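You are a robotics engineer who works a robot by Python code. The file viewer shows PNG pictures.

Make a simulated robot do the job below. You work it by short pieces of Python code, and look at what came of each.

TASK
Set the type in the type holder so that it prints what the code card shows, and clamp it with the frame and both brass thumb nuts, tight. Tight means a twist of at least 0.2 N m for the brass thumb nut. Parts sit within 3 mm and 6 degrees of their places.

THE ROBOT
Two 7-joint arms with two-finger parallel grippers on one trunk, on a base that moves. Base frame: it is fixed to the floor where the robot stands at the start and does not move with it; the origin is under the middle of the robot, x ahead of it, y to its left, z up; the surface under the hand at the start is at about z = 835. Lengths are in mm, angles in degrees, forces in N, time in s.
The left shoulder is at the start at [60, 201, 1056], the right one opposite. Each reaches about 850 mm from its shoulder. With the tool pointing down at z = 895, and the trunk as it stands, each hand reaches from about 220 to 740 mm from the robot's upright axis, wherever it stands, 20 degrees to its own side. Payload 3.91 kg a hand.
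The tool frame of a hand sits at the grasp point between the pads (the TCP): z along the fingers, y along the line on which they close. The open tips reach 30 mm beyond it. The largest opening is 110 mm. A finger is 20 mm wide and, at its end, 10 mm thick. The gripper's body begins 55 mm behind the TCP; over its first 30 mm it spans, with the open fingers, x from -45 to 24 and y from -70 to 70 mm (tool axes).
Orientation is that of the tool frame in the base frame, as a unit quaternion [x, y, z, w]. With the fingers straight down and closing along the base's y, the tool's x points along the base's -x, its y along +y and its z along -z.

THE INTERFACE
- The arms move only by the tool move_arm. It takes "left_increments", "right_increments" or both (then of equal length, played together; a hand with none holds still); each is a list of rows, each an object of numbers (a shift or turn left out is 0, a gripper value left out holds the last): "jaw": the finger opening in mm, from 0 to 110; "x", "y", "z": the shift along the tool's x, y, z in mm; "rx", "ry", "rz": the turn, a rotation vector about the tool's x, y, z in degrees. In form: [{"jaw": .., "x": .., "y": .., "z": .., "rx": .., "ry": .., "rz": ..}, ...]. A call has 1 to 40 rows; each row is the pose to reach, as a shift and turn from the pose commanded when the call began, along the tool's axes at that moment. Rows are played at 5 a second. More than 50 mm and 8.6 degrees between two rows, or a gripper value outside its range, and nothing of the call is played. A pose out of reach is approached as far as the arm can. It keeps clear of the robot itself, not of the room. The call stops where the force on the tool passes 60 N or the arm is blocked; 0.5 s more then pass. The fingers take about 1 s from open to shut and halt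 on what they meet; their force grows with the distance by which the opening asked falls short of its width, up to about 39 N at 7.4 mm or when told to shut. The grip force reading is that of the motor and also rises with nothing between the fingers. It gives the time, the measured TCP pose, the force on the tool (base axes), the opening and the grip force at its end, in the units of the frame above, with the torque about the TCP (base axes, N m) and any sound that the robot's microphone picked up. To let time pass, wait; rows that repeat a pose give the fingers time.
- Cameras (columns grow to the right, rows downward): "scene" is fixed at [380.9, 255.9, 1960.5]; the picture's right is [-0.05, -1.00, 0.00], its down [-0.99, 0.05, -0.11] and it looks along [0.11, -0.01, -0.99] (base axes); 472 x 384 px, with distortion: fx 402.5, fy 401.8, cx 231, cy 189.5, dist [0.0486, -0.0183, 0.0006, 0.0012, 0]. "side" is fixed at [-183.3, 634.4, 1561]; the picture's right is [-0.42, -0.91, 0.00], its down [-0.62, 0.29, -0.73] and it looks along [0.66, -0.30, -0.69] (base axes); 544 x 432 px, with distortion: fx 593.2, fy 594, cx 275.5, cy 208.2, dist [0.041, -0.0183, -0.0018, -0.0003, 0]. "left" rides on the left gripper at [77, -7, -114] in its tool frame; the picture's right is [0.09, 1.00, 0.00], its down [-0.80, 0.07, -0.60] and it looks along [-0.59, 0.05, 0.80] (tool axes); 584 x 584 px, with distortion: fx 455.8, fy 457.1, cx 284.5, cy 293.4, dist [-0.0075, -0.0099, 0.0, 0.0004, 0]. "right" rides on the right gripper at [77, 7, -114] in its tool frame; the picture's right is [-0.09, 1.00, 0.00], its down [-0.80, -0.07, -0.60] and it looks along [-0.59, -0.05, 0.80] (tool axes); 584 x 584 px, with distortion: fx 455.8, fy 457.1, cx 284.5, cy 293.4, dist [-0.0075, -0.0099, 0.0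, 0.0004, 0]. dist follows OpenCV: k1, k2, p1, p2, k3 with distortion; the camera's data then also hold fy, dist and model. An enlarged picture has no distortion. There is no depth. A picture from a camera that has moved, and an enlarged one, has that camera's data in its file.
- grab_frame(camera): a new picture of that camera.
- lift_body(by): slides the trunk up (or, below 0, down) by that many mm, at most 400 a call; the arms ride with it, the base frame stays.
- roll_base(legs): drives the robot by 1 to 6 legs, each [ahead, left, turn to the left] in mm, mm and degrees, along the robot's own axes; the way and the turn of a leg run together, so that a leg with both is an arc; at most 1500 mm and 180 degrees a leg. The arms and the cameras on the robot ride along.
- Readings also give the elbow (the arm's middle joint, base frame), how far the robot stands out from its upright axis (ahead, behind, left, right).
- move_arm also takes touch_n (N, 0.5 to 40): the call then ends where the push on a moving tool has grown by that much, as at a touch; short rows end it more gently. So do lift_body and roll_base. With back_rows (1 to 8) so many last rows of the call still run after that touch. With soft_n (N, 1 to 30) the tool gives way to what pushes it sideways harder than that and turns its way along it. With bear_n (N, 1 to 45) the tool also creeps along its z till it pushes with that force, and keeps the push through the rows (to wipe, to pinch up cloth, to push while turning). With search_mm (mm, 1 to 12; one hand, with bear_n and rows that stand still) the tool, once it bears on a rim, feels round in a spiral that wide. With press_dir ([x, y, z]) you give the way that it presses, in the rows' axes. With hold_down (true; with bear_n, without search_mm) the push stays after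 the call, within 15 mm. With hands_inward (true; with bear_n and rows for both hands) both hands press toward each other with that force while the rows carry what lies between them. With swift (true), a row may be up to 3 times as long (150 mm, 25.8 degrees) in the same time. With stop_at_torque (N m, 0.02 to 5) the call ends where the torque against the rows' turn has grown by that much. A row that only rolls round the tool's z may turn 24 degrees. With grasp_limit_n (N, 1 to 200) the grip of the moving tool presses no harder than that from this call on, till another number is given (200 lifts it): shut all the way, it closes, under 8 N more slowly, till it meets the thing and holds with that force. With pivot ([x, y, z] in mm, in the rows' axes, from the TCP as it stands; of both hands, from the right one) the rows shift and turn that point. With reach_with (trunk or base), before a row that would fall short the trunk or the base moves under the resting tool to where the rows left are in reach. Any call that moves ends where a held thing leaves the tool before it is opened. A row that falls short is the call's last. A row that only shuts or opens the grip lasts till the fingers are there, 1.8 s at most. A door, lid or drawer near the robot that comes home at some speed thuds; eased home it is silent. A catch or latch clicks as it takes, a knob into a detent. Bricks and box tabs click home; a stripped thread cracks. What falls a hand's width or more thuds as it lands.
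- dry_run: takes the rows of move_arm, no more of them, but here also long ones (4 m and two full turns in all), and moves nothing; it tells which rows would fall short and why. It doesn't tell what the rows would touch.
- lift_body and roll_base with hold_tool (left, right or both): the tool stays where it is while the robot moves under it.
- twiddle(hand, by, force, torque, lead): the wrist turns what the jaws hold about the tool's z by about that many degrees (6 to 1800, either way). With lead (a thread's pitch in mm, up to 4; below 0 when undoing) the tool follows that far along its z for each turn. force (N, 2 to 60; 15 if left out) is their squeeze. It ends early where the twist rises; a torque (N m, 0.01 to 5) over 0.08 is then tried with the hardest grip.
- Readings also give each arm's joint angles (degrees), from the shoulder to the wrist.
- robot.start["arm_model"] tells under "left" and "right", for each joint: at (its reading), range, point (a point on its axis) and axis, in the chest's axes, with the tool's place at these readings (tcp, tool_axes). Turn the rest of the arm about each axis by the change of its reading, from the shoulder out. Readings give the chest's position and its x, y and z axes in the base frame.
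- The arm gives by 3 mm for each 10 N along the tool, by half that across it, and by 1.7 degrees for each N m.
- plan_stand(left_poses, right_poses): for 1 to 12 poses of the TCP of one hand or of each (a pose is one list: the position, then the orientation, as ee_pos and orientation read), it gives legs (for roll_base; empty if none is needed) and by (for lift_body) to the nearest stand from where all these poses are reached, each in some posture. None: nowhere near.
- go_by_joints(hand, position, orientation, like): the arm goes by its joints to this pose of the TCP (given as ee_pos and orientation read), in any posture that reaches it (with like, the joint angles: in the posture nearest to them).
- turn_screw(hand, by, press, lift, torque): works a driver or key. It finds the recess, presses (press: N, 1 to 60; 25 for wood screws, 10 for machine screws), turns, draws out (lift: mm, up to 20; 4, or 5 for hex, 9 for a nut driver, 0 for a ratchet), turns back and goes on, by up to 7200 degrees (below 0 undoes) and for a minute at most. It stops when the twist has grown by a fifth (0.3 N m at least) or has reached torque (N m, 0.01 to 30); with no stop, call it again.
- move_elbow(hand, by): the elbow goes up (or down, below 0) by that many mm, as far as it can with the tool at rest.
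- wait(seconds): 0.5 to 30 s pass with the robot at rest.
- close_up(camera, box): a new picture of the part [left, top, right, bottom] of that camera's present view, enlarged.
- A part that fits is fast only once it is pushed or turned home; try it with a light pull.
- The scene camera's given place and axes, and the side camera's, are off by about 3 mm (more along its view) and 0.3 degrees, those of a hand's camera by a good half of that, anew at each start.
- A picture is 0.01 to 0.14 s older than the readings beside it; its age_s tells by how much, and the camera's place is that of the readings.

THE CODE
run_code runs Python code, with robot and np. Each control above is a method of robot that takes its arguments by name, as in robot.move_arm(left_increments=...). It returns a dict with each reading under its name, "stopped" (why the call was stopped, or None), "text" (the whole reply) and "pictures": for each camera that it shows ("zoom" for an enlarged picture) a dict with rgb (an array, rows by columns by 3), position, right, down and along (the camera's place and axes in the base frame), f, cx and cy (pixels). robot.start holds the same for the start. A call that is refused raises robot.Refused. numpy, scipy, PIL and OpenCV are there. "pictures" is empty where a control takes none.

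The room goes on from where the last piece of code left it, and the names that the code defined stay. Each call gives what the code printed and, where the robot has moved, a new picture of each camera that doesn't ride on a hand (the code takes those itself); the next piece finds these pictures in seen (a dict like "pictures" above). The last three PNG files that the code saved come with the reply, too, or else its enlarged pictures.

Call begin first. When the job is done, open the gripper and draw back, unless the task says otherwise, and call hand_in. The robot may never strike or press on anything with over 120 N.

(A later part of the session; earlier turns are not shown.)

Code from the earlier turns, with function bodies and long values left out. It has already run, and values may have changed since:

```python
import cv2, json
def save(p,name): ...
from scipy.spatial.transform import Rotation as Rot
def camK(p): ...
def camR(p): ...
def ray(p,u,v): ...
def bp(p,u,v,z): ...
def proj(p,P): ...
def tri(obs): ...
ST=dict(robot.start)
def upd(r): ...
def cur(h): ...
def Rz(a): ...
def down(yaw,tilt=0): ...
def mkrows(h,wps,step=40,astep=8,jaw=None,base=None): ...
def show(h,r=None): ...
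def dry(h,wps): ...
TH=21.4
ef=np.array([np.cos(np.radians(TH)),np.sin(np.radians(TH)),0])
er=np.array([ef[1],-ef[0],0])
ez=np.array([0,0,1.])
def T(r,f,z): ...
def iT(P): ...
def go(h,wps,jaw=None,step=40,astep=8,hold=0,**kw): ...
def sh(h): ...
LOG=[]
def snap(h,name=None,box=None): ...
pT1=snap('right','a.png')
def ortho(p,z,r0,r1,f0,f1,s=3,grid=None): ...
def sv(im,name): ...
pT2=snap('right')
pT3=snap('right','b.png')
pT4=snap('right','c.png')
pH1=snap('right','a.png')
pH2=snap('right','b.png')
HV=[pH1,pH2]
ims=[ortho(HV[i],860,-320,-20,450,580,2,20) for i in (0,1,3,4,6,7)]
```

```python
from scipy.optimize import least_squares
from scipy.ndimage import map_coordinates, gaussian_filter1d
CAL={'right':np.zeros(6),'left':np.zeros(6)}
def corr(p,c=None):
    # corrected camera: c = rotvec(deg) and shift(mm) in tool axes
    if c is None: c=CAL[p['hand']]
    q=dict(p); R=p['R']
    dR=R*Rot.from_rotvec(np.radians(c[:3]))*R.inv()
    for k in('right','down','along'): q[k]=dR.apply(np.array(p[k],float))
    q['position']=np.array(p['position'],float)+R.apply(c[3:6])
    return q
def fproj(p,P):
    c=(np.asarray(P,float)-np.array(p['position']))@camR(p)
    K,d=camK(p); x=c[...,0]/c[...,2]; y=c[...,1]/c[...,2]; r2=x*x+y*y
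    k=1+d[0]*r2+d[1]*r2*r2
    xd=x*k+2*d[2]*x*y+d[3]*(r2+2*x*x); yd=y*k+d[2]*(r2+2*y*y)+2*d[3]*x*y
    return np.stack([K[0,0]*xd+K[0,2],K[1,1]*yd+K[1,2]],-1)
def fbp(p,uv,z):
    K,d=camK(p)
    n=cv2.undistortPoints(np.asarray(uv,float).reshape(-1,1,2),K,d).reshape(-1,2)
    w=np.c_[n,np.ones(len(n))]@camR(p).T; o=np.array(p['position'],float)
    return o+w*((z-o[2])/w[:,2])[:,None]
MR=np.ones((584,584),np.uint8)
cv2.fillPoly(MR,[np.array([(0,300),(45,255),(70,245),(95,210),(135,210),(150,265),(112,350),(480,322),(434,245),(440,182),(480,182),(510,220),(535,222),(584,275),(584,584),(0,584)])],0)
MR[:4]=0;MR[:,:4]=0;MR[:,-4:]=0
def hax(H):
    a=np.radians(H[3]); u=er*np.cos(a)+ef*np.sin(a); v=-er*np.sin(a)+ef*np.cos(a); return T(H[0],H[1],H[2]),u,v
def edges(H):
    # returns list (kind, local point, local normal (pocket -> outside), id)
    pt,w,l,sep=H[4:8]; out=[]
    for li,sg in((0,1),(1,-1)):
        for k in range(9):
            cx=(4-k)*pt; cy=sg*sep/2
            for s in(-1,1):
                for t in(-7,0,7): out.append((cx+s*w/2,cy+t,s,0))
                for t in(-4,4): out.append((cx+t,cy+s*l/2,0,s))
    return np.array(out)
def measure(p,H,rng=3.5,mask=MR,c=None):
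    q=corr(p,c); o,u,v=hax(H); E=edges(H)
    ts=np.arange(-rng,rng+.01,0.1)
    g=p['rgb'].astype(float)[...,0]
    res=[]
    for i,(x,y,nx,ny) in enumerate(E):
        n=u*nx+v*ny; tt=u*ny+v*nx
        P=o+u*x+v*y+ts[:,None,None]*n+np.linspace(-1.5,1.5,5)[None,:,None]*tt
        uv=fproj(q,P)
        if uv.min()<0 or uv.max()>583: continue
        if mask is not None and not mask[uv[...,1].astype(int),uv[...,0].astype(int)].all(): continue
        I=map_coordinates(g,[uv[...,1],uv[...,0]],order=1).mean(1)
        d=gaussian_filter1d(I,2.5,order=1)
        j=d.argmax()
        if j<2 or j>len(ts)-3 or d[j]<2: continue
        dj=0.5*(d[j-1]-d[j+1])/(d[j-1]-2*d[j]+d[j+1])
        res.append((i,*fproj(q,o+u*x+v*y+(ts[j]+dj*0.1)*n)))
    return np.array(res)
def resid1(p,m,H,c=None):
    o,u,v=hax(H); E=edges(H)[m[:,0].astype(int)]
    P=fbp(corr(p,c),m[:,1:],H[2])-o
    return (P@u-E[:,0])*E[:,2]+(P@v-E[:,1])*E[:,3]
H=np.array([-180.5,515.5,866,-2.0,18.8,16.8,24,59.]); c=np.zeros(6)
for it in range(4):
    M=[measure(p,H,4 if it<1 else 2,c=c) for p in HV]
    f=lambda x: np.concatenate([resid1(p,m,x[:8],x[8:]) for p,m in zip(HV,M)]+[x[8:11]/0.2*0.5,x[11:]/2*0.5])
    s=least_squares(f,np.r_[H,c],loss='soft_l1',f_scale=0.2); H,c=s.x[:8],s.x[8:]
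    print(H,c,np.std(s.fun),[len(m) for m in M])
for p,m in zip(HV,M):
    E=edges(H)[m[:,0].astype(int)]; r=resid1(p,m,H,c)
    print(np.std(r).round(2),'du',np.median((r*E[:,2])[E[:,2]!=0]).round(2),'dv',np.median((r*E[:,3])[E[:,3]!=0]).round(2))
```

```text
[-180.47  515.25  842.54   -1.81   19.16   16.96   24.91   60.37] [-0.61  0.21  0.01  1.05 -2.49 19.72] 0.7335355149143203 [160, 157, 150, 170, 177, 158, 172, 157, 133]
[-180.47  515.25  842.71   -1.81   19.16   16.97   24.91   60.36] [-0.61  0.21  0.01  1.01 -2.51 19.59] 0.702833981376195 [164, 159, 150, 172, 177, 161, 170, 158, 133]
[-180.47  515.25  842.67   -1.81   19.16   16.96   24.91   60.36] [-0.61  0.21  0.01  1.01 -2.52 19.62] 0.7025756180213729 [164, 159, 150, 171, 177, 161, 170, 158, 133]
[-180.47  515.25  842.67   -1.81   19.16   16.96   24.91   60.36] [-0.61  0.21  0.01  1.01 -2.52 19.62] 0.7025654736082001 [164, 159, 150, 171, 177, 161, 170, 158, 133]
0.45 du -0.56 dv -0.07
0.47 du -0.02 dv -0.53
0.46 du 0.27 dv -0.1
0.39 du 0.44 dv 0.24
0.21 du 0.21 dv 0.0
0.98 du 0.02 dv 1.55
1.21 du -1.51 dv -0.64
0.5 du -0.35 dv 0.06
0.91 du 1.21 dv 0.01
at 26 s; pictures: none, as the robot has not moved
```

```python
def fit_all(views,H,c,prior=True):
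    for it in range(3):
        M=[measure(p,H,3 if it<1 else 2,c=c) for p in views]
        f=lambda x: np.concatenate([resid1(p,m,x[:8],x[8:])/np.sqrt(len(m)) /0.5 for p,m in zip(views,M)]+[x[8:11]/0.2*.7,x[11:]/np.array([1.8,1.8,1.0])*.7])
        s=least_squares(f,np.r_[H,c]); H,c=s.x[:8],s.x[8:]
    return H,c,M
def offs(p,H,c=None):
    m=measure(p,H,3,c=c)
    f=lambda x: resid1(p,m,H+np.r_[x,np.zeros(4)],c)
    s=least_squares(f,np.zeros(4),loss='soft_l1',f_scale=0.15)
    return s.x,np.median(np.abs(s.fun))
H[2]=863
H,c,M=fit_all(HV,H,np.zeros(6)); print(H,c)
for p in HV: print(offs(p,H,c), p['position']-p['tcp'], p['R'].inv().apply(p['position']-p['tcp']))
for i in range(3):
    upd(robot.wait(seconds=0.5)); sh('right'); p=snap('right'); print(p['position'],offs(p,H,c))
```

```text
[-180.51  515.32  862.42   -1.74   19.18   16.97   24.95   60.51] [-0.09  0.03 -0.02  1.84 -0.64  0.01]
(array([-0.98,  0.27, -0.49, -0.02]), np.float64(0.09566853242775508)) [ 19.6 -72.9 115.2] [  75.3     7.4  -115.08]
(array([ 0.51, -0.72,  1.27,  0.09]), np.float64(0.05986645075436492)) [ 20.4 -74.3 115.9] [  77.27    8.17 -115.46]
(array([-0.09, -0.25, -1.2 ,  0.11]), np.float64(0.07688785387465114)) [ 20.9 -74.  114.2] [  76.4     7.28 -114.3 ]
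(array([ 0.7 ,  0.01,  0.57, -0.03]), np.float64(0.06111678531457443)) [-37.5 -68.2 117. ] [  77.49    7.31 -117.  ]
(array([ 0.71,  0.22, -0.53,  0.11]), np.float64(0.06753775612832413)) [-75.1 -22.1 116.6] [  78.15    7.55 -116.44]
(array([0.06, 1.22, 0.18, 0.12]), np.float64(0.053439017428525304)) [-75.  -21.8 114.8] [  77.44    7.59 -115.  ]
(array([-1.37, -0.62, -0.19, -0.46]), np.float64(0.05874586728524278)) [-69.2  41.  114.5] [  80.03    9.37 -114.4 ]
(array([ 0.04,  0.14, -1.14, -0.01]), np.float64(0.08203980042384629)) [-22.4  75.4 114.4] [  78.01    5.8  -114.7 ]
(array([ 0.94, -0.17,  0.23,  0.05]), np.float64(0.05727633012003963)) [-23.5  72.8 116.7] [  76.25    6.02 -116.71]
right t 26.5 T [-158.59  515.08  931.4 ] yaw -90.12 lean [0.03 0.57] F [-0.92 -0.71  0.2 ] w 110.2 gf 0.0 stop None
[ 397.7  410.4 1045.8] (array([0.73, 0.02, 0.17, 0.05]), np.float64(0.05717535379745442))
right t 27.0 T [-158.59  515.08  931.4 ] yaw -90.12 lean [0.03 0.57] F [ 0.24 -0.2   0.2 ] w 110.2 gf 0.0 stop None
[ 397.7  410.4 1045.8] (array([0.76, 0.02, 0.22, 0.05]), np.float64(0.057362669932377486))
right t 27.5 T [-158.59  515.08  931.4 ] yaw -90.12 lean [0.03 0.57] F [ 0.47 -0.72  0.3 ] w 110.2 gf 0.1 stop None
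[ 397.7  410.4 1045.8] (array([0.75, 0.03, 0.19, 0.05]), np.float64(0.055470361492229614))
at 27 s; pictures: scene, side
```

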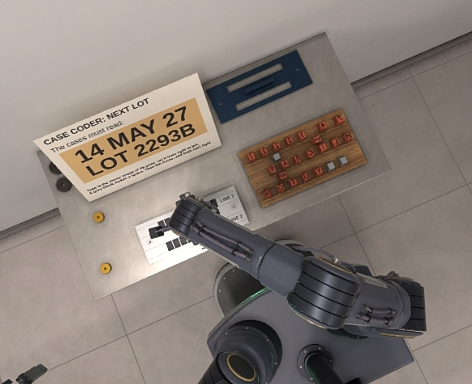

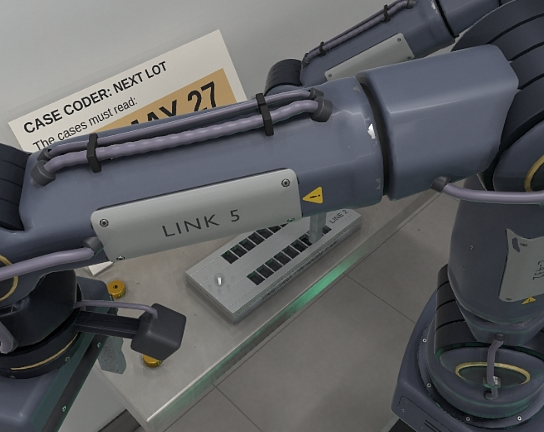

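```python
CMD={h:[*cur(h),1,1] for h in('left','right')}   # pos, rot, n_pos, n_rot
def blend(h):
    p,R,n,m=CMD[h]; pm,Rm=cur(h)
    CMD[h]=[p+(pm-p)/(n+1),R*Rot.from_rotvec((R.inv()*Rm).as_rotvec()/(m+1)),min(n+1,40),min(m+1,40)]
def go(h,wps,jaw=None,step=40,astep=8,hold=0,bl=True,**kw):
    base=CMD[h][:2]
    rows=mkrows(h,wps,step,astep,jaw,base=base)
    rows+= [dict(rows[-1]) for _ in range(hold)]
    r=upd(robot.move_arm(**{h+'_increments':rows},**kw))
    Rl=base[1]
    for w in wps:
        if w[1] is not None: Rl=w[1]
    tgt=np.array(wps[-1][0],float)
    pm,Rm=cur(h)
    if r['stopped'] or np.linalg.norm(pm-tgt)>6 or 'bear_n' in kw or 'soft_n' in kw:
        print('STOP/OFF',r['stopped'],'off',iT(pm-tgt))
        CMD[h]=[pm,Rm,1,1] if np.degrees((Rl.inv()*Rm).magnitude())>1.2 else [pm,Rl,1,min(CMD[h][3],4)]
    else:
        CMD[h][0]=tgt; CMD[h][1]=Rl
        if bl: blend(h)
    return r
def snap(h,name=None,box=None):
    r=robot.grab_frame(camera=h) if box is None else robot.close_up(camera=h,box=[int(b) for b in box])
    p=r['pictures'][h if box is None else 'zoom']
    if h in('left','right'):
        p['tcp'],p['R']=CMD[h][0].copy(),CMD[h][1]; p['hand']=h; p['meas']=cur(h)
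    LOG.append(p)
    if name: save(p,name)
    return p
# nominal camera axes in tool frame, from the readings
A=np.mean([p['R'].inv().as_matrix()@camR(p) for p in HV+[pT1,pT2,pT3,pT4]],0); U,_,Vt=np.linalg.svd(A); print(np.round(U@Vt,4).tolist())
CAMR={'right':U@Vt}; CAMP={'right':np.array([77,7,-114.]),'left':np.array([77,-7,-114.])}
def nom(p,tcp=None,R=None):
    q=dict(p); h=p['hand']
    if tcp is None: tcp,R=p['tcp'],p['R']
    m=R.as_matrix()@CAMR[h]; q['right'],q['down'],q['along']=m.T; q['position']=tcp+R.apply(CAMP[h]); q['tcp']=tcp;q['R']=R
    return q
HV2=[]
seq=[(-200,515,950,-90),(-195,515,950,-90),(-195,520,950,-90),(-195,520,945,-90),(-200,515,950,-90),(-180,505,1000,-90),(-180,500,950,-45),(-180,505,950,0),(-180,500,1000,0),(-170,505,950,45),(-160,515,950,90),(-150,510,1000,90),(-160,515,920,90)]
for r_,f_,z_,y_ in seq:
    go('right',[(T(r_,f_,z_),down(TH+y_))],hold=2,bl=False); p=snap('right'); HV2.append(p)
    print(iT(p['meas'][0]-p['tcp']),np.degrees((p['meas'][1]*p['R'].inv()).as_rotvec()),offs(nom(p),H,c)[0])
```

```text
[[-0.088, -0.8011, -0.592], [0.9961, -0.0708, -0.0523], [0.0, -0.5943, 0.8043]]
[ 1.22 -0.5  -0.4 ] [-0.03  0.16  0.36] [ 0.68  1.11  0.19 -0.39]
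[ 0.05 -1.14 -1.4 ] [-0.03  0.16  0.36] [ 1.16  1.32 -0.02 -0.35]
[ 0.52  1.62 -0.2 ] [-0.03  0.16  0.36] [ 1.64 -0.62 -0.21 -0.33]
[-0.54  1.39  0.3 ] [-0.03  0.16  0.36] [ 1.05 -0.5  -1.07 -0.36]
[-0.28  2.24 -1.6 ] [-0.03  0.16  0.36] [ 2.01 -0.18 -0.36 -0.39]
[ 0.06  0.29 -0.5 ] [0.13 0.19 0.36] [ 1.48  1.11 -1.72 -0.38]
[-1.34  0.9  -0.4 ] [-0.29  0.29  0.28] [ 2.15  0.53 -0.26 -0.34]
[-1.5   1.23 -1.2 ] [-0.04  0.23  0.28] [ 2.02  1.08  0.22 -0.18]
[ 0.63 -0.94 -2.9 ] [-0.04  0.23  0.28] [ 0.91  1.77  1.04 -0.18]
[ 0.53  1.24 -2.3 ] [0.   0.41 0.34] [ 1.6   1.22  0.19 -0.3 ]
[-2.2   0.74 -1.6 ] [0.16 0.03 0.62] [ 2.19 -0.72  0.09 -0.48]
[-2.28  1.74 -0.5 ] [0.16 0.03 0.52] [ 2.5  -1.31 -1.   -0.32]
[-1.41  2.47  0.1 ] [0.16 0.03 0.52] [ 2.45 -1.88 -0.1  -0.27]
at 43 s; pictures: scene, side
```

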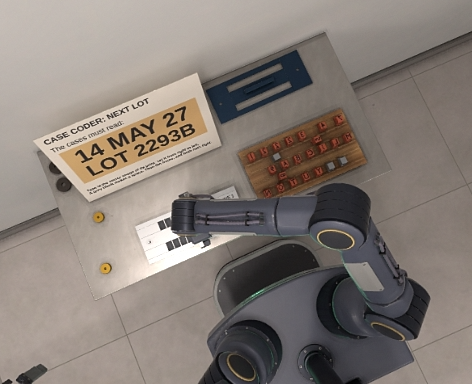

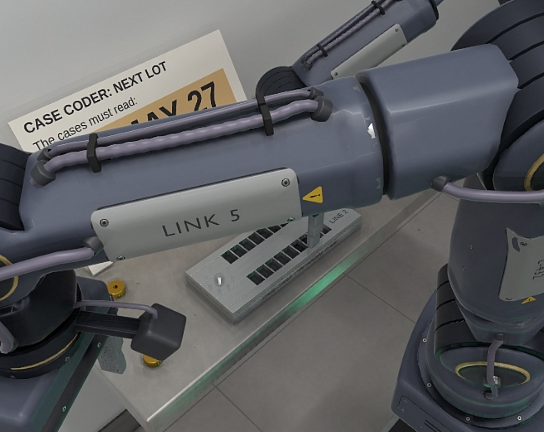

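```python
def pnp(p,H,c=None,mask=MR,rng=4):
    # true tool pose from the holder; returns tcp,R,median residual,n
    tcp,R=p['tcp'].copy(),p['R']
    for it in range(2):
        m=measure(nom(p,tcp,R),H,rng if it==0 else 1.5,mask=mask,c=c)
        def f(x):
            return np.r_[resid1(nom(p,tcp+x[:3],Rot.from_rotvec(np.radians(x[3:]))*R),m,H,c),x[3:]*0.05]
        s=least_squares(f,np.zeros(6),loss='soft_l1',f_scale=0.1)
        tcp=tcp+s.x[:3];R=Rot.from_rotvec(np.radians(s.x[3:]))*R
    return tcp,R,np.median(np.abs(s.fun)),len(m)
for p in HV2:
    t,R,e,n=pnp(p,H,c); print(iT(t-p['tcp']),iT(np.degrees((R*p['R'].inv()).as_rotvec())),'vs meas',iT(t-p['meas'][0]),'vs cam',iT(nom(p,t,R)['position']-p['position']),round(e,3),n)
P0=np.array([-160,515,925.])
for d in [(0,0,0),(0,0,0),(.5,0,0),(1,0,0),(1.5,0,0),(1,0,0),(.5,0,0),(0,0,0),(0,.5,0),(0,1,0),(0,1.5,0),(0,1,0),(0,.5,0),(0,0,0),(0,0,-5),(0,0,-10),(0,0,-15),(0,0,0)]:
    go('right',[(T(*(P0+d)),down(TH-90))],hold=2,bl=False); p=snap('right')
    t,R,e,n=pnp(p,H,c); print(d,iT(t)-P0,iT(np.degrees((R*p['R'].inv()).as_rotvec())),'meas',iT(p['meas'][0])-P0,ST['time_s'],ST['chest position'])
```

```text
[-0.95 -0.83 -0.56] [-0.25 -0.25  0.35] vs meas [-2.18 -0.33 -0.16] vs cam [-2.13  1.3  -0.63] 0.058 166
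[-1.38 -1.03 -0.32] [-0.23 -0.22  0.31] vs meas [-1.43  0.11  1.08] vs cam [-1.55  0.9  -1.15] 0.067 168
[-1.98  0.89 -0.15] [-0.22 -0.27  0.3 ] vs meas [-2.5  -0.73  0.05] vs cam [-0.92  1.06  0.26] 0.065 168
[-1.33  0.71  0.7 ] [-0.2  -0.24  0.33] vs meas [-0.79 -0.68  0.4 ] vs cam [-1.16  0.31 -1.75] 0.061 164
[-2.21  0.33  0.06] [-0.17 -0.19  0.37] vs meas [-1.93 -1.91  1.66] vs cam [-1.3  -0.63 -1.12] 0.061 167
[-1.96 -0.33  1.43] [-0.31 -0.26  0.34] vs meas [-2.03 -0.62  1.93] vs cam [-1.82  1.63 -0.76] 0.052 151
[-2.44  0.02  0.3 ] [-0.33 -0.22  0.25] vs meas [-1.1  -0.88  0.7 ] vs cam [ 0.5   0.45 -0.05] 0.05 171
[-1.58 -0.88 -0.13] [-0.14  0.23  0.23] vs meas [-0.08 -2.11  1.07] vs cam [ 1.2  -0.51  0.08] 0.051 168
[-0.63 -1.15 -0.89] [-0.27  0.09  0.2 ] vs meas [-1.25 -0.21  2.01] vs cam [-0.12  0.2  -0.32] 0.056 180
[-0.83 -0.73 -0.51] [-0.2   0.45  0.41] vs meas [-1.36 -1.96  1.79] vs cam [ 0.9  -1.72 -0.4 ] 0.054 167
[-1.88  0.87 -0.54] [0.02 0.29 0.5 ] vs meas [0.32 0.13 1.06] vs cam [ 0.53  0.38 -1.24] 0.052 165
[-2.06  1.21  1.33] [0.1  0.32 0.36] vs meas [ 0.21 -0.53  1.83] vs cam [ 1.2   0.14 -0.41] 0.069 180
[-2.35  1.96  0.05] [0.02 0.21 0.36] vs meas [-0.94 -0.52 -0.05] vs cam [ 1.48 -0.43  0.26] 0.051 144
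(0, 0, 0) [-2.03  1.34 -0.22] [-0.22 -0.17  0.  ] meas [-0.36  2.7  -0.1 ] 48.0 [82.0, 68.0, 1055.9]
(0, 0, 0) [-2.03  1.37 -0.17] [-0.24 -0.07  0.13] meas [-0.49  2.65 -0.1 ] 48.7 [81.9, 68.1, 1055.9]
(0.5, 0, 0) [-2.    1.89 -1.  ] [-0.24 -0.01  0.14] meas [-0.62  2.59 -2.3 ] 49.4 [81.9, 68.1, 1055.9]
(1, 0, 0) [-1.11  2.02 -0.72] [-0.22 -0.09  0.14] meas [ 0.27  2.67 -0.9 ] 50.1 [81.9, 68.1, 1055.9]
(1.5, 0, 0) [-0.93  1.03 -0.21] [-0.25 -0.12  0.13] meas [ 1.18  1.14 -0.9 ] 50.8 [81.9, 68.1, 1055.9]
(1, 0, 0) [-1.09  0.91 -0.13] [-0.26 -0.11  0.14] meas [ 1.18  1.14 -0.9 ] 51.5 [81.9, 68.1, 1055.9]
(0.5, 0, 0) [-1.08  0.92 -0.15] [-0.28 -0.11  0.13] meas [ 1.18  1.14 -0.9 ] 52.2 [81.9, 68.1, 1055.9]
(0, 0, 0) [-2.43  0.78  0.04] [-0.23 -0.08  0.14] meas [-1.26  1.77 -0.7 ] 52.9 [81.9, 68.1, 1055.9]
(0, 0.5, 0) [-2.86  0.39 -0.77] [-0.26 -0.04  0.13] meas [-1.95  1.93 -1.5 ] 53.6 [81.9, 68.1, 1055.9]
(0, 1, 0) [-2.87  1.07 -0.32] [-0.22 -0.04  0.14] meas [-1.95  1.39 -1.5 ] 54.3 [81.9, 68.1, 1055.9]
(0, 1.5, 0) [-2.89  1.62  0.95] [-0.23 -0.07  0.14] meas [-1.35  1.81  0.2 ] 55.0 [81.9, 68.1, 1055.9]
(0, 1, 0) [-2.94  1.6   0.88] [-0.23 -0.08  0.14] meas [-1.35  1.81  0.1 ] 55.7 [81.9, 68.1, 1055.9]
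(0, 0.5, 0) [-2.45  0.72  1.16] [-0.17 -0.1   0.15] meas [-0.87  1.4   0.9 ] 56.4 [81.9, 68.1, 1055.9]
(0, 0, 0) [-1.99 -0.01  0.43] [-0.23 -0.09  0.15] meas [-0.63  1.2  -0.3 ] 57.1 [81.9, 68.1, 1055.9]
(0, 0, -5) [-2.37 -0.5  -4.54] [-0.29 -0.03  0.14] meas [-0.84  0.1  -3.5 ] 57.8 [81.9, 68.1, 1055.9]
(0, 0, -10) [-2.84 -0.65 -9.71] [-0.26 -0.03  0.14] meas [ -2.05   0.57 -10.7 ] 58.5 [81.9, 68.1, 1055.9]
(0, 0, -15) [ -2.97  -0.02 -15.14] [-0.16  0.01  0.17] meas [ -1.78   1.   -16.9 ] 59.2 [81.9, 68.1, 1055.9]
(0, 0, 0) [-2.07 -0.14 -0.59] [-0.21 -0.03  0.13] meas [-0.84  0.1   0.6 ] 60.2 [81.9, 68.1, 1055.9]
at 60 s; pictures: scene, side
```

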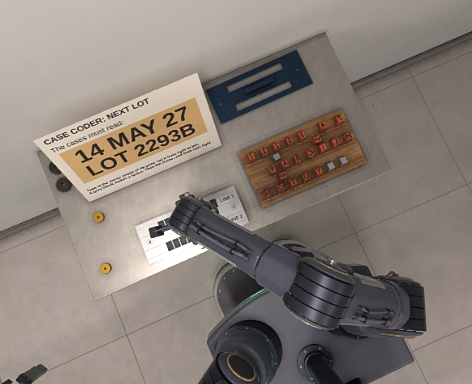

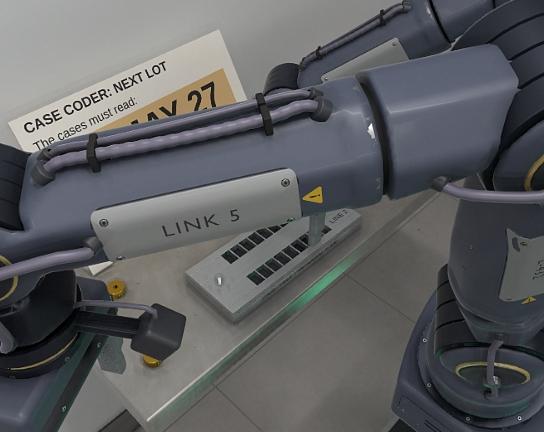

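```python
views=HV+HV2
H,c,M=fit_all(views,H,c); print(H,c)
print(np.std([offs(p,H,c)[0] for p in views],0))
CAL['right']=c
TV=[]
go('right',[(T(-100,540,990),None),(T(60,560,980),down(TH-90))],hold=1); TV.append(snap('right','a.png'))
go('right',[(T(60,560,930),down(TH-90))],hold=1); TV.append(snap('right','b.png'))
z=snap('right','c.png',[170,60,410,300]); TV.append(z)
sh('right')
```

```text
[-180.4   515.11  863.94   -1.73   19.05   16.85   24.82   60.18] [-0.11 -0.04  0.01  1.8  -0.84  0.01]
[0.66 0.72 0.67 0.12]
right t 63.2 T [ 59.71 560.99 928.3 ] yaw -89.89 lean [-0.19 -0.13] F [-0.1   0.57 -0.3 ] w 110.2 gf 0.2 stop None
at 63 s; pictures: scene, side, a.png, b.png, c.png
```

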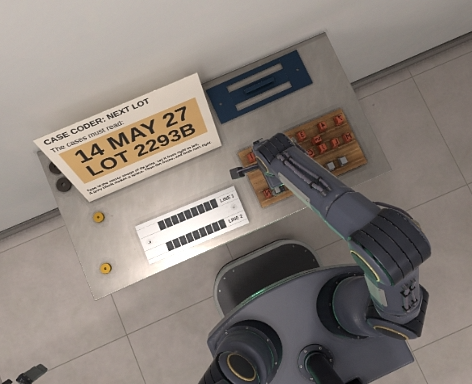

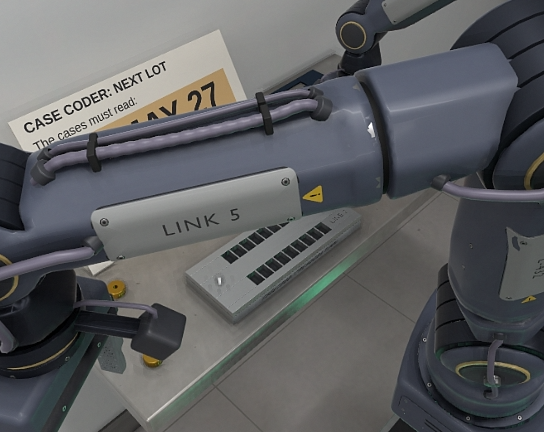

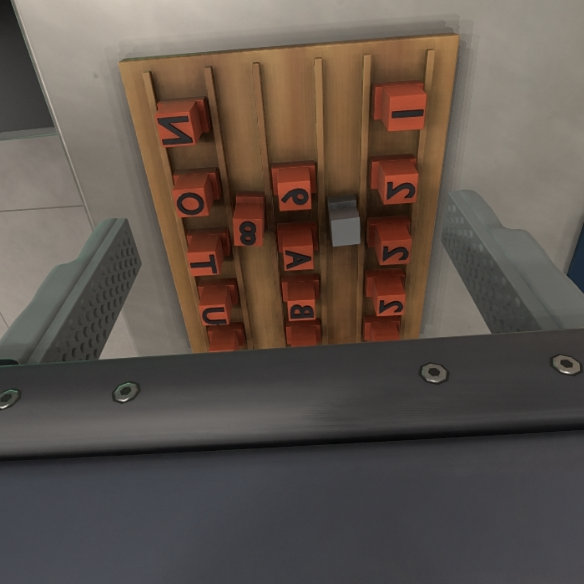

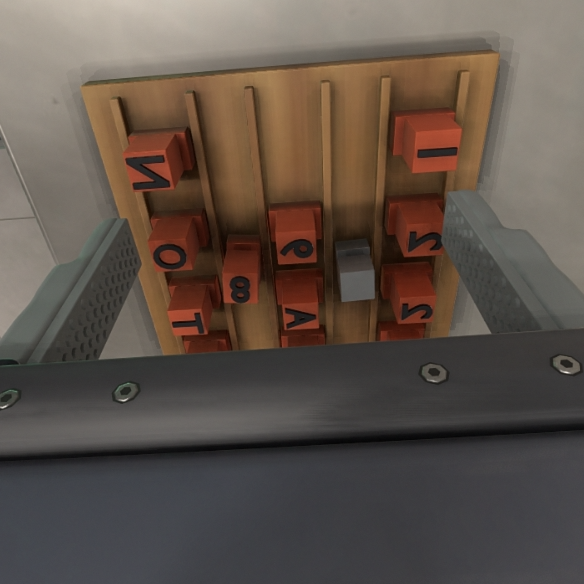

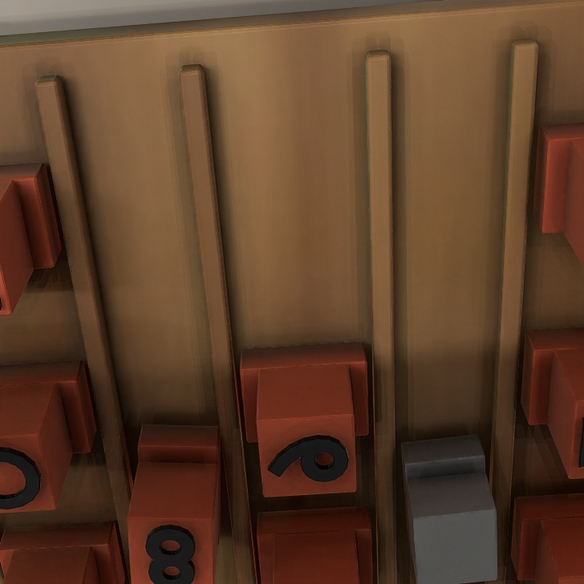

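```python
def crop(p,box,s=6):
    x0,y0,x1,y1=box
    im=cv2.resize(p['rgb'][y0:y1,x0:x1],None,fx=s,fy=s,interpolation=cv2.INTER_CUBIC)
    for x in range(int(np.ceil(x0/10)*10),x1,10):
        X=int((x-x0+.5)*s); cv2.line(im,(X,0),(X,6),(0,255,255),1); cv2.putText(im,str(x),(X-10,16),0,0.35,(0,255,255),1)
    for y in range(int(np.ceil(y0/10)*10),y1,10):
        Y=int((y-y0+.5)*s); cv2.line(im,(0,Y),(6,Y),(0,255,255),1); cv2.putText(im,str(y),(8,Y+4),0,0.35,(0,255,255),1)
    return im
z1=snap('right','a.png',[380,90,480,190]); TV.append(z1)
go('right',[(T(45,620,925),down(TH))],hold=1); TV.append(snap('right','b.png'))
uv=fproj(corr(TV[-1]),T(48,610,865)); print(uv)
z2=snap('right','c.png',[uv[0]-50,uv[1]-50,uv[0]+50,uv[1]+50]); TV.append(z2)
```

```text
[273.24 173.66]
at 66 s; pictures: scene, side, a.png, b.png, c.png
```

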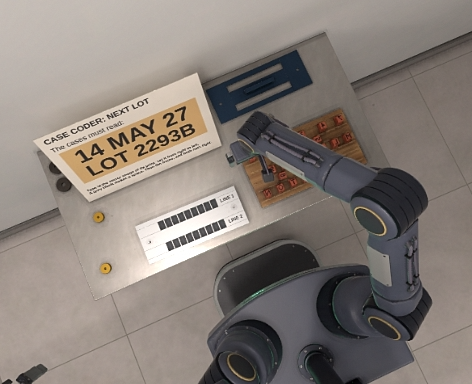

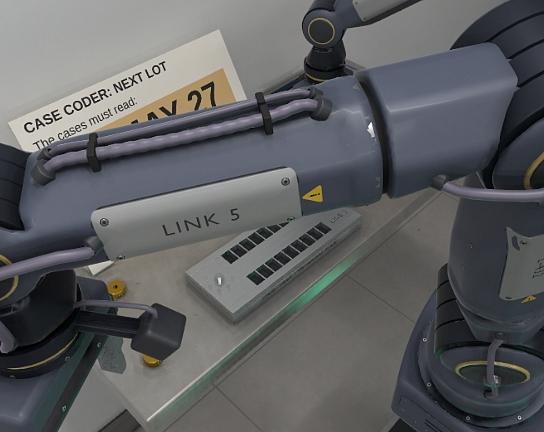

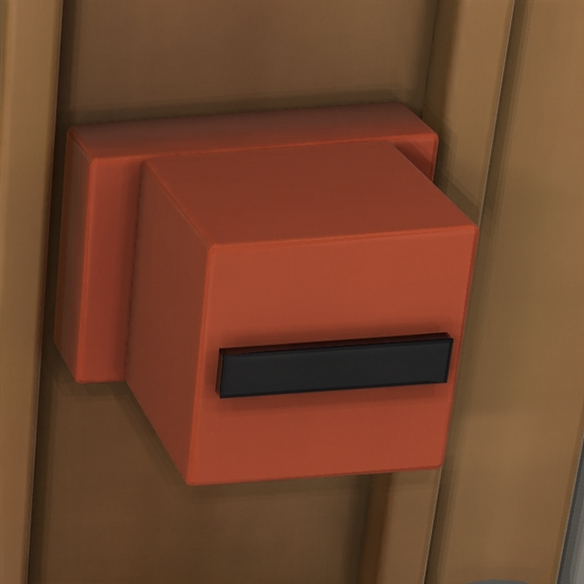

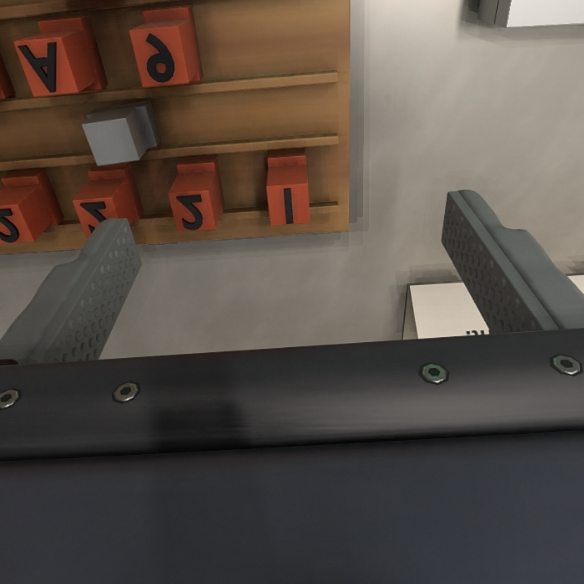

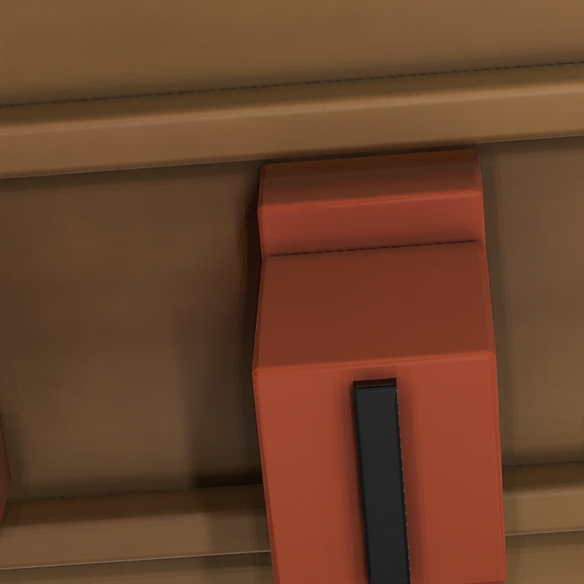

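```python
obs=[(z1,[((-1,-1,'t'),209,245),((-1,1,'t'),478,226),((1,1,'t'),442,468),((1,-1,'t'),188,486),((-1,-1,'c'),144,160),((-1,1,'c'),393,141),((1,-1,'c'),126,381),((-1,-1,'f'),92,157),((-1,1,'f'),439,135),((1,-1,'f'),76,383),((-1,-1,'b'),68,128),((-1,1,'b'),400,102),((1,-1,'b'),54,344)]),
(z2,[((1,-1,'t'),252,370),((-1,-1,'t'),496,352),((1,-1,'c'),264,256),((-1,-1,'c'),485,240),((1,-1,'f'),258,207),((-1,-1,'f'),482,191),((1,-1,'b'),262,165),((-1,-1,'b'),478,150)])]
def f(x):
    r0,f0,z0,a,w,lc,lf,hf,ht=x[:9]; o,u,v=hax([r0,f0,z0,a]); out=[]
    for j,(p,L) in enumerate(obs):
        for (sx,sy,k),U_,V_ in L:
            P=o+u*sx*w/2+v*sy*(lc if k in'tc' else lf)/2+ez*dict(t=ht,c=hf,f=hf,b=0)[k]+(x[9:12] if j else -x[9:12])
            out+=list(fproj(corr(p),P)-[U_,V_])
    return np.r_[out,x[9:12]/0.5*1.5]
s=least_squares(f,[50,610,843,0,16,17,24,8,35,0,0,0]); print(s.x,np.std(s.fun))
```

```text
[ 42.52 618.56 846.9   -0.64  15.69  16.69  23.61   8.75  28.51   0.22  -0.06   0.54] 1.340004726223812
at 66 s; pictures: none, as the robot has not moved
```

```python
go('right',[(T(110,520,975),down(TH))],hold=1); pa=snap('right')
go('right',[(T(110,580,975),down(TH))],hold=1); pb=snap('right')
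go('right',[(T(240,580,975),down(TH))],hold=1); pc=snap('right')
go('right',[(T(240,520,975),down(TH))],hold=1); pd=snap('right')
ZT=875.4
sv(np.vstack([ortho(corr(pb),ZT,20,180,550,640,6,10),ortho(corr(pa),ZT,20,180,490,580,6,10)]),'a.png')
sv(np.vstack([ortho(corr(pc),ZT,170,330,550,640,6,10),ortho(corr(pd),ZT,170,330,490,580,6,10)]),'b.png')
```

```text
at 70 s; pictures: scene, side, a.png, b.png
```

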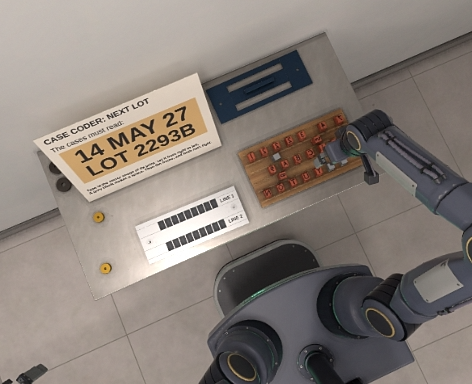

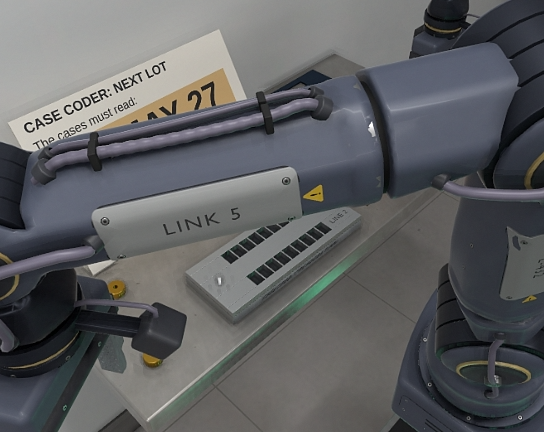

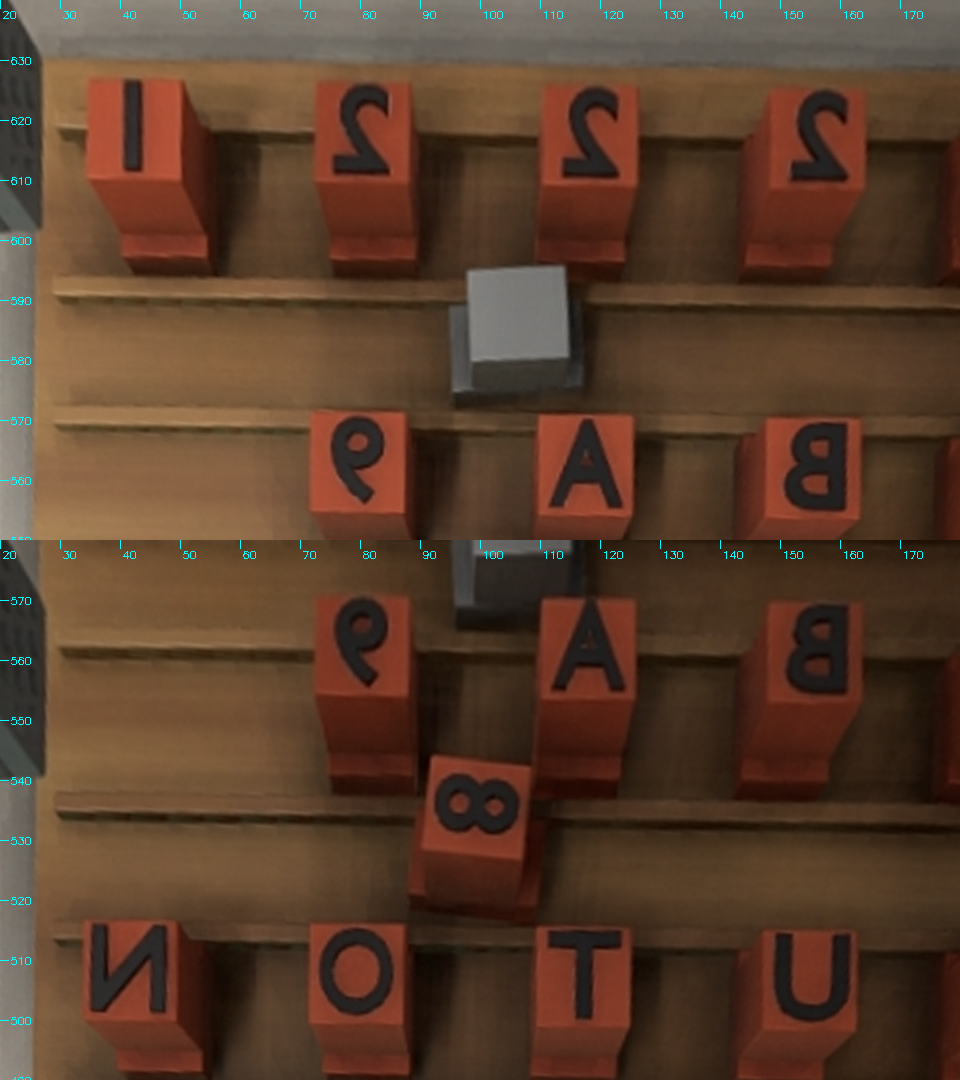

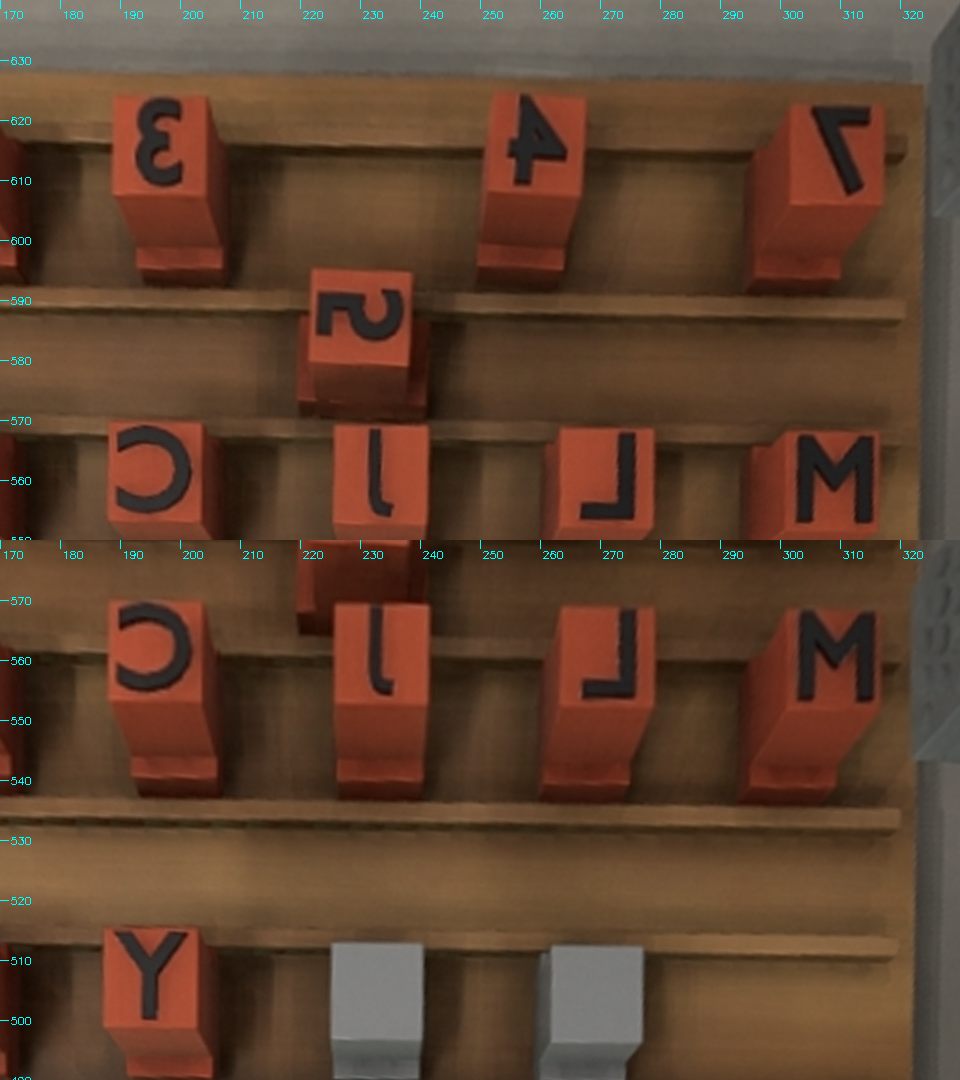

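```python
PC={'1':(42.5,618.5),'2a':(80.5,618.2),'2b':(118.3,617.7),'2c':(156.2,617.0),'3':(196.7,615.8),'4':(259.5,615.8),'7':(309.5,614.3),'9':(80,562.7),'A':(117.7,562.3),'B':(155.5,561.6),'L':(271,560.5),'M':(308.7,560),'O':(79.7,508),'T':(117.3,507.5),'Y':(195,507.2),'b1':(233,506.3),'b2':(271,506),'bX':(106.3,590)}
TA=-0.7
go('right',[(T(40.5,618.5,960),down(TH-90+TA))],jaw=30)
go('right',[(T(40.5,618.5,920),None)],hold=2); sh('right')
p=snap('right','a.png'); z=snap('right','b.png',[200,120,400,320]); pf30=z
```

```text
right t 74.1 T [ 40.84 620.26 921.4 ] yaw -90.62 lean [-0.03 -0.16] F [ 0.3  -0.33  0.1 ] w 29.9 gf 0.1 stop None
at 74 s; pictures: scene, side, a.png, b.png
```

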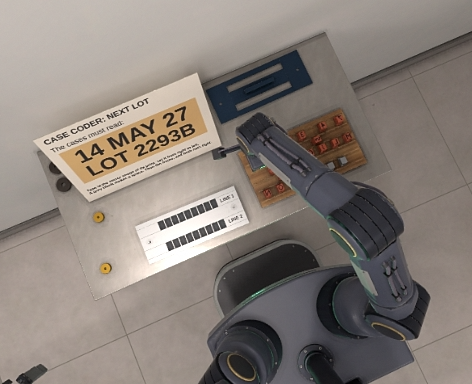

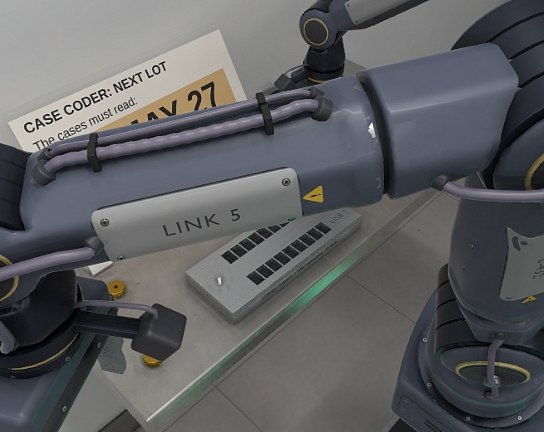

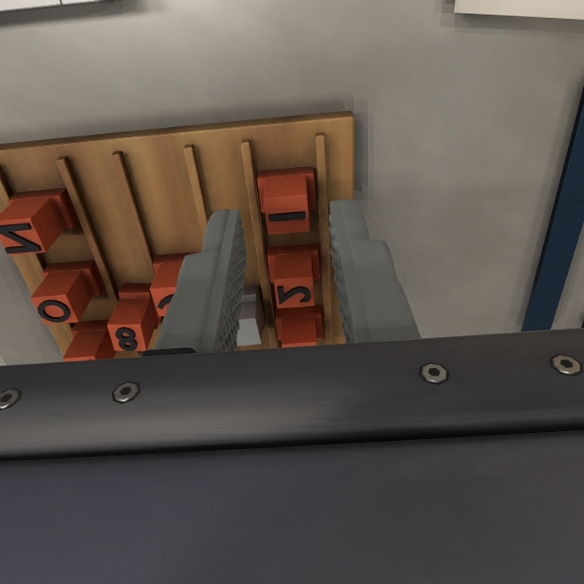

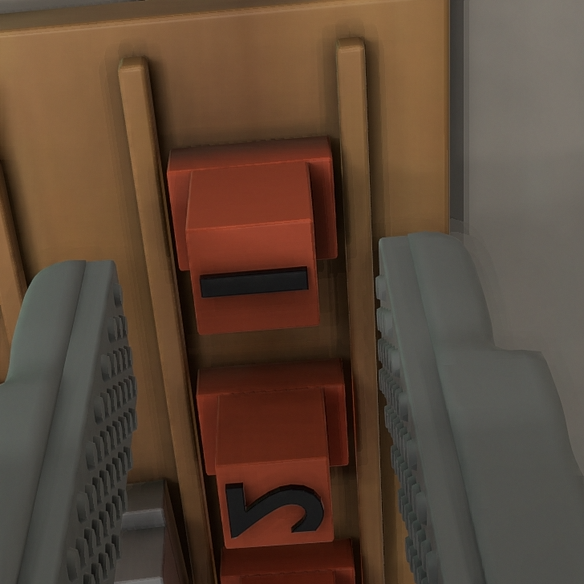

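```python
def toolcam(p):
    # the picture's camera in the tool frame (calibrated)
    return corr(nom(p,np.zeros(3),Rot.identity()))
tc=toolcam(p)
for w in(110,30):
    print(w,[fproj(tc,np.array([x,s*w/2,30])).round(1).tolist() for x in(10,-10) for s in(-1,1)])
# triangulate tip corners using jaw travel as the baseline
for nm,(a,b,d) in dict(near=((127,218),(447,192),110),far=((141,262),(442,240),110)).items():
    q=dict(tc); q['position']=tc['position']+np.array([0,d/2,0]); q2=dict(tc); q2['position']=tc['position']-np.array([0,d/2,0])
    print(nm,tri([(q,*a),(q2,*b)]))
print({k:(v.tolist() if hasattr(v,'tolist') else v) for k,v in z.items() if k not in('rgb','R','meas')})
DIM=dict(w=15.8,lc=16.8,lf=23.7,hf=8.75,ht=28.5)
def pedges(ht=None):
    w,lc,lf,hf=DIM['w']/2,DIM['lc']/2,DIM['lf']/2,DIM['hf']; ht=ht or DIM['ht']
    # piece frame: x along the line (camera at -x), y across, z up from the sole
    return dict(sole=((-w,-lf,0),(-w,lf,0)),
      fl=((-w,-lf,0),(-w,-lf,hf)),fr=((-w,lf,0),(-w,lf,hf)),
      ftl=((-w,-lf,hf),(w,-lf,hf)),ftr=((-w,lf,hf),(w,lf,hf)),
      cl=((-w,-lc,hf),(-w,-lc,ht)),cr=((-w,lc,hf),(-w,lc,ht)),
      tn=((-w,-lc,ht),(-w,lc,ht)),tf=((w,-lc,ht),(w,lc,ht)),tl=((-w,-lc,ht),(w,-lc,ht)),tr=((-w,lc,ht),(w,lc,ht)))
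def draw(im,q,segs,col=(0,255,0)):
    for a,b in segs:
        uv=fproj(q,np.array([a,b]))
        cv2.line(im,tuple((uv[0]*16).astype(int).tolist()),tuple((uv[1]*16).astype(int).tolist()),col,1,cv2.LINE_AA,4)
    return im
o,u,v=hax([42.5,618.5,846.9,-0.7]); Mx=np.array([u,v,ez]).T
sv(draw(z['rgb'].copy(),corr(z),[(o+Mx@a,o+Mx@b) for a,b in pedges().values()]),'a.png')
```

```text
110 [[127.4, 218.7], [445.4, 192.5], [142.9, 266.5], [438.9, 243.7]]
30 [[240.3, 209.3], [327.2, 202.1], [248.2, 258.3], [328.9, 252.1]]
near [10.55  0.24 29.26]
far [-7.38  0.42 28.54]
{'position': [571.4, 262.3, 1035.4], 'right': [0.9632, 0.2687, -0.0021], 'down': [0.217, -0.7733, 0.5958], 'along': [0.1585, -0.5743, -0.8032], 'f': 1328.4, 'cx': 246.7, 'cy': 505.7, 'age_s': 0.104, 'tcp': [590.8119786889825, 188.0016775133468, 920.14], 'hand': 'right'}
at 74 s; pictures: a.png
```

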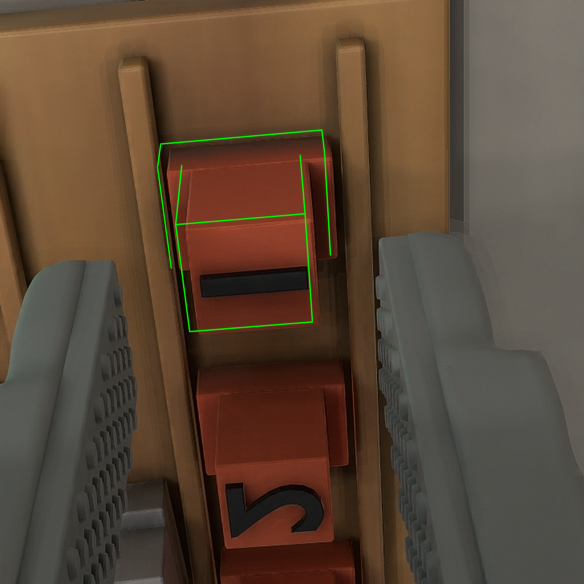

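```python
def feat(p,kind):
    im=p['rgb'].astype(float); s=im.sum(2)+15
    if kind=='red': return (im[...,0]-im[...,1])/s*300
    if kind=='grey': return (im[...,2]-im[...,0])/s*300
    if kind=='lum': return np.log(s)*100
def edgepts(q,F,a,b,inside,rng,t0=0.15,t1=0.85,n=8,pol=1,sig=1.5,thr=1.0):
    # points on the edge near the projected segment a-b; F falls (pol=1) going away from the point 'inside'
    A,B,I_=fproj(q,np.array([a,b,inside])); d=(B-A)/np.linalg.norm(B-A); nn=np.array([-d[1],d[0]])
    if nn@(I_-A)>0: nn=-nn
    ts=np.arange(-rng,rng+.01,0.5); out=[]
    L=np.linalg.norm(B-A)*(t1-t0)/n/2
    for t in np.linspace(t0,t1,n):
        C=A+(B-A)*t; uv=C+ts[:,None,None]*nn+np.linspace(-L,L,7)[None,:,None]*d
        if uv.min()<0 or uv.max()>F.shape[0]-1: continue
        I=map_coordinates(F,[uv[...,1],uv[...,0]],order=1).mean(1)
        g=-gaussian_filter1d(I,sig*2,order=1)*2; g=g*pol if pol else np.abs(g)
        j=g.argmax()
        if j<1 or j>len(ts)-2 or g[j]<thr: continue
        dj=0.5*(g[j-1]-g[j+1])/(g[j-1]-2*g[j]+g[j+1])
        out.append(C+(ts[j]+dj*0.5)*nn)
    return np.array(out).reshape(-1,2)
def linedist(q,a,b,pts):
    A,B=fproj(q,np.array([a,b])); d=(B-A)/np.linalg.norm(B-A); return (pts-A)@np.array([-d[1],d[0]])
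def fitpiece(q,posefn,x0,spec,prior,ht=None,rngs=(22,6,4),name=None):
    E=pedges(ht); x=np.array(x0,float); Fs={k:feat(q,k) for k in set(s[1] for s in spec)}
    for rng in rngs:
        o,Mx=posefn(x); W=lambda a:o+Mx@np.array(a)
        ins={'sole':(0,0,14),'tf':(0,0,ht or DIM['ht']),'tn':(0,0,ht or DIM['ht'])}
        pts=[edgepts(q,Fs[s[1]],W(E[s[0]][0]),W(E[s[0]][1]),W(ins.get(s[0],(0,0,8))),rng,**s[2]) for s in spec]
        def f(y):
            o,Mx=posefn(y)
            return np.concatenate([linedist(q,o+Mx@np.array(E[s[0]][0]),o+Mx@np.array(E[s[0]][1]),P) for s,P in zip(spec,pts)]+[(y-x0)/np.array(prior)*0.5])
        s_=least_squares(f,x,loss='soft_l1',f_scale=0.7); x=s_.x
    o,Mx=posefn(x)
    im=draw(q['rgb'].copy(),q,[(o+Mx@a,o+Mx@b) for a,b in E.values()])
    for P in pts:
        for u_,v_ in P: cv2.circle(im,(int(round(u_)),int(round(v_))),2,(255,255,0),-1)
    if name: sv(im,name)
    return x,np.sqrt(np.mean(s_.fun**2)),[len(P) for P in pts],im
ZF=846.9
BOX=[200,120,400,320]
def locate(r,f,ang,kind='red',ht=None,zf=ZF):
    z=snap('right',None,BOX); q=corr(z)
    def pf(x):
        o,u,v=hax([x[0],x[1],zf,x[2]]); return o,np.array([u,v,ez]).T
    spec=[('sole',kind,{}),('ftl',kind,dict(t0=.1,t1=.8)),('ftr',kind,dict(t0=.1,t1=.8))]
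    x,e,n,im=fitpiece(q,pf,[r,f,ang],spec,[3,3,3],ht)
    # where the tool stands by the same picture
    tcp=np.array(z['position'])-z['R'].apply(CAMP['right'])
    rel=iT(T(x[0],x[1],zf)-tcp)
    print('locate',x,'rms %.2f'%e,n,'rel to tcp',rel)
    return x,rel,im
x,rel,im=locate(42.5,618.5,TA); sv(im,'a.png')
```

```text
locate [ 44.51 619.56  -0.43] rms 1.82 [8, 8, 8] rel to tcp [  3.32  -0.16 -74.51]
at 74 s; pictures: a.png
```

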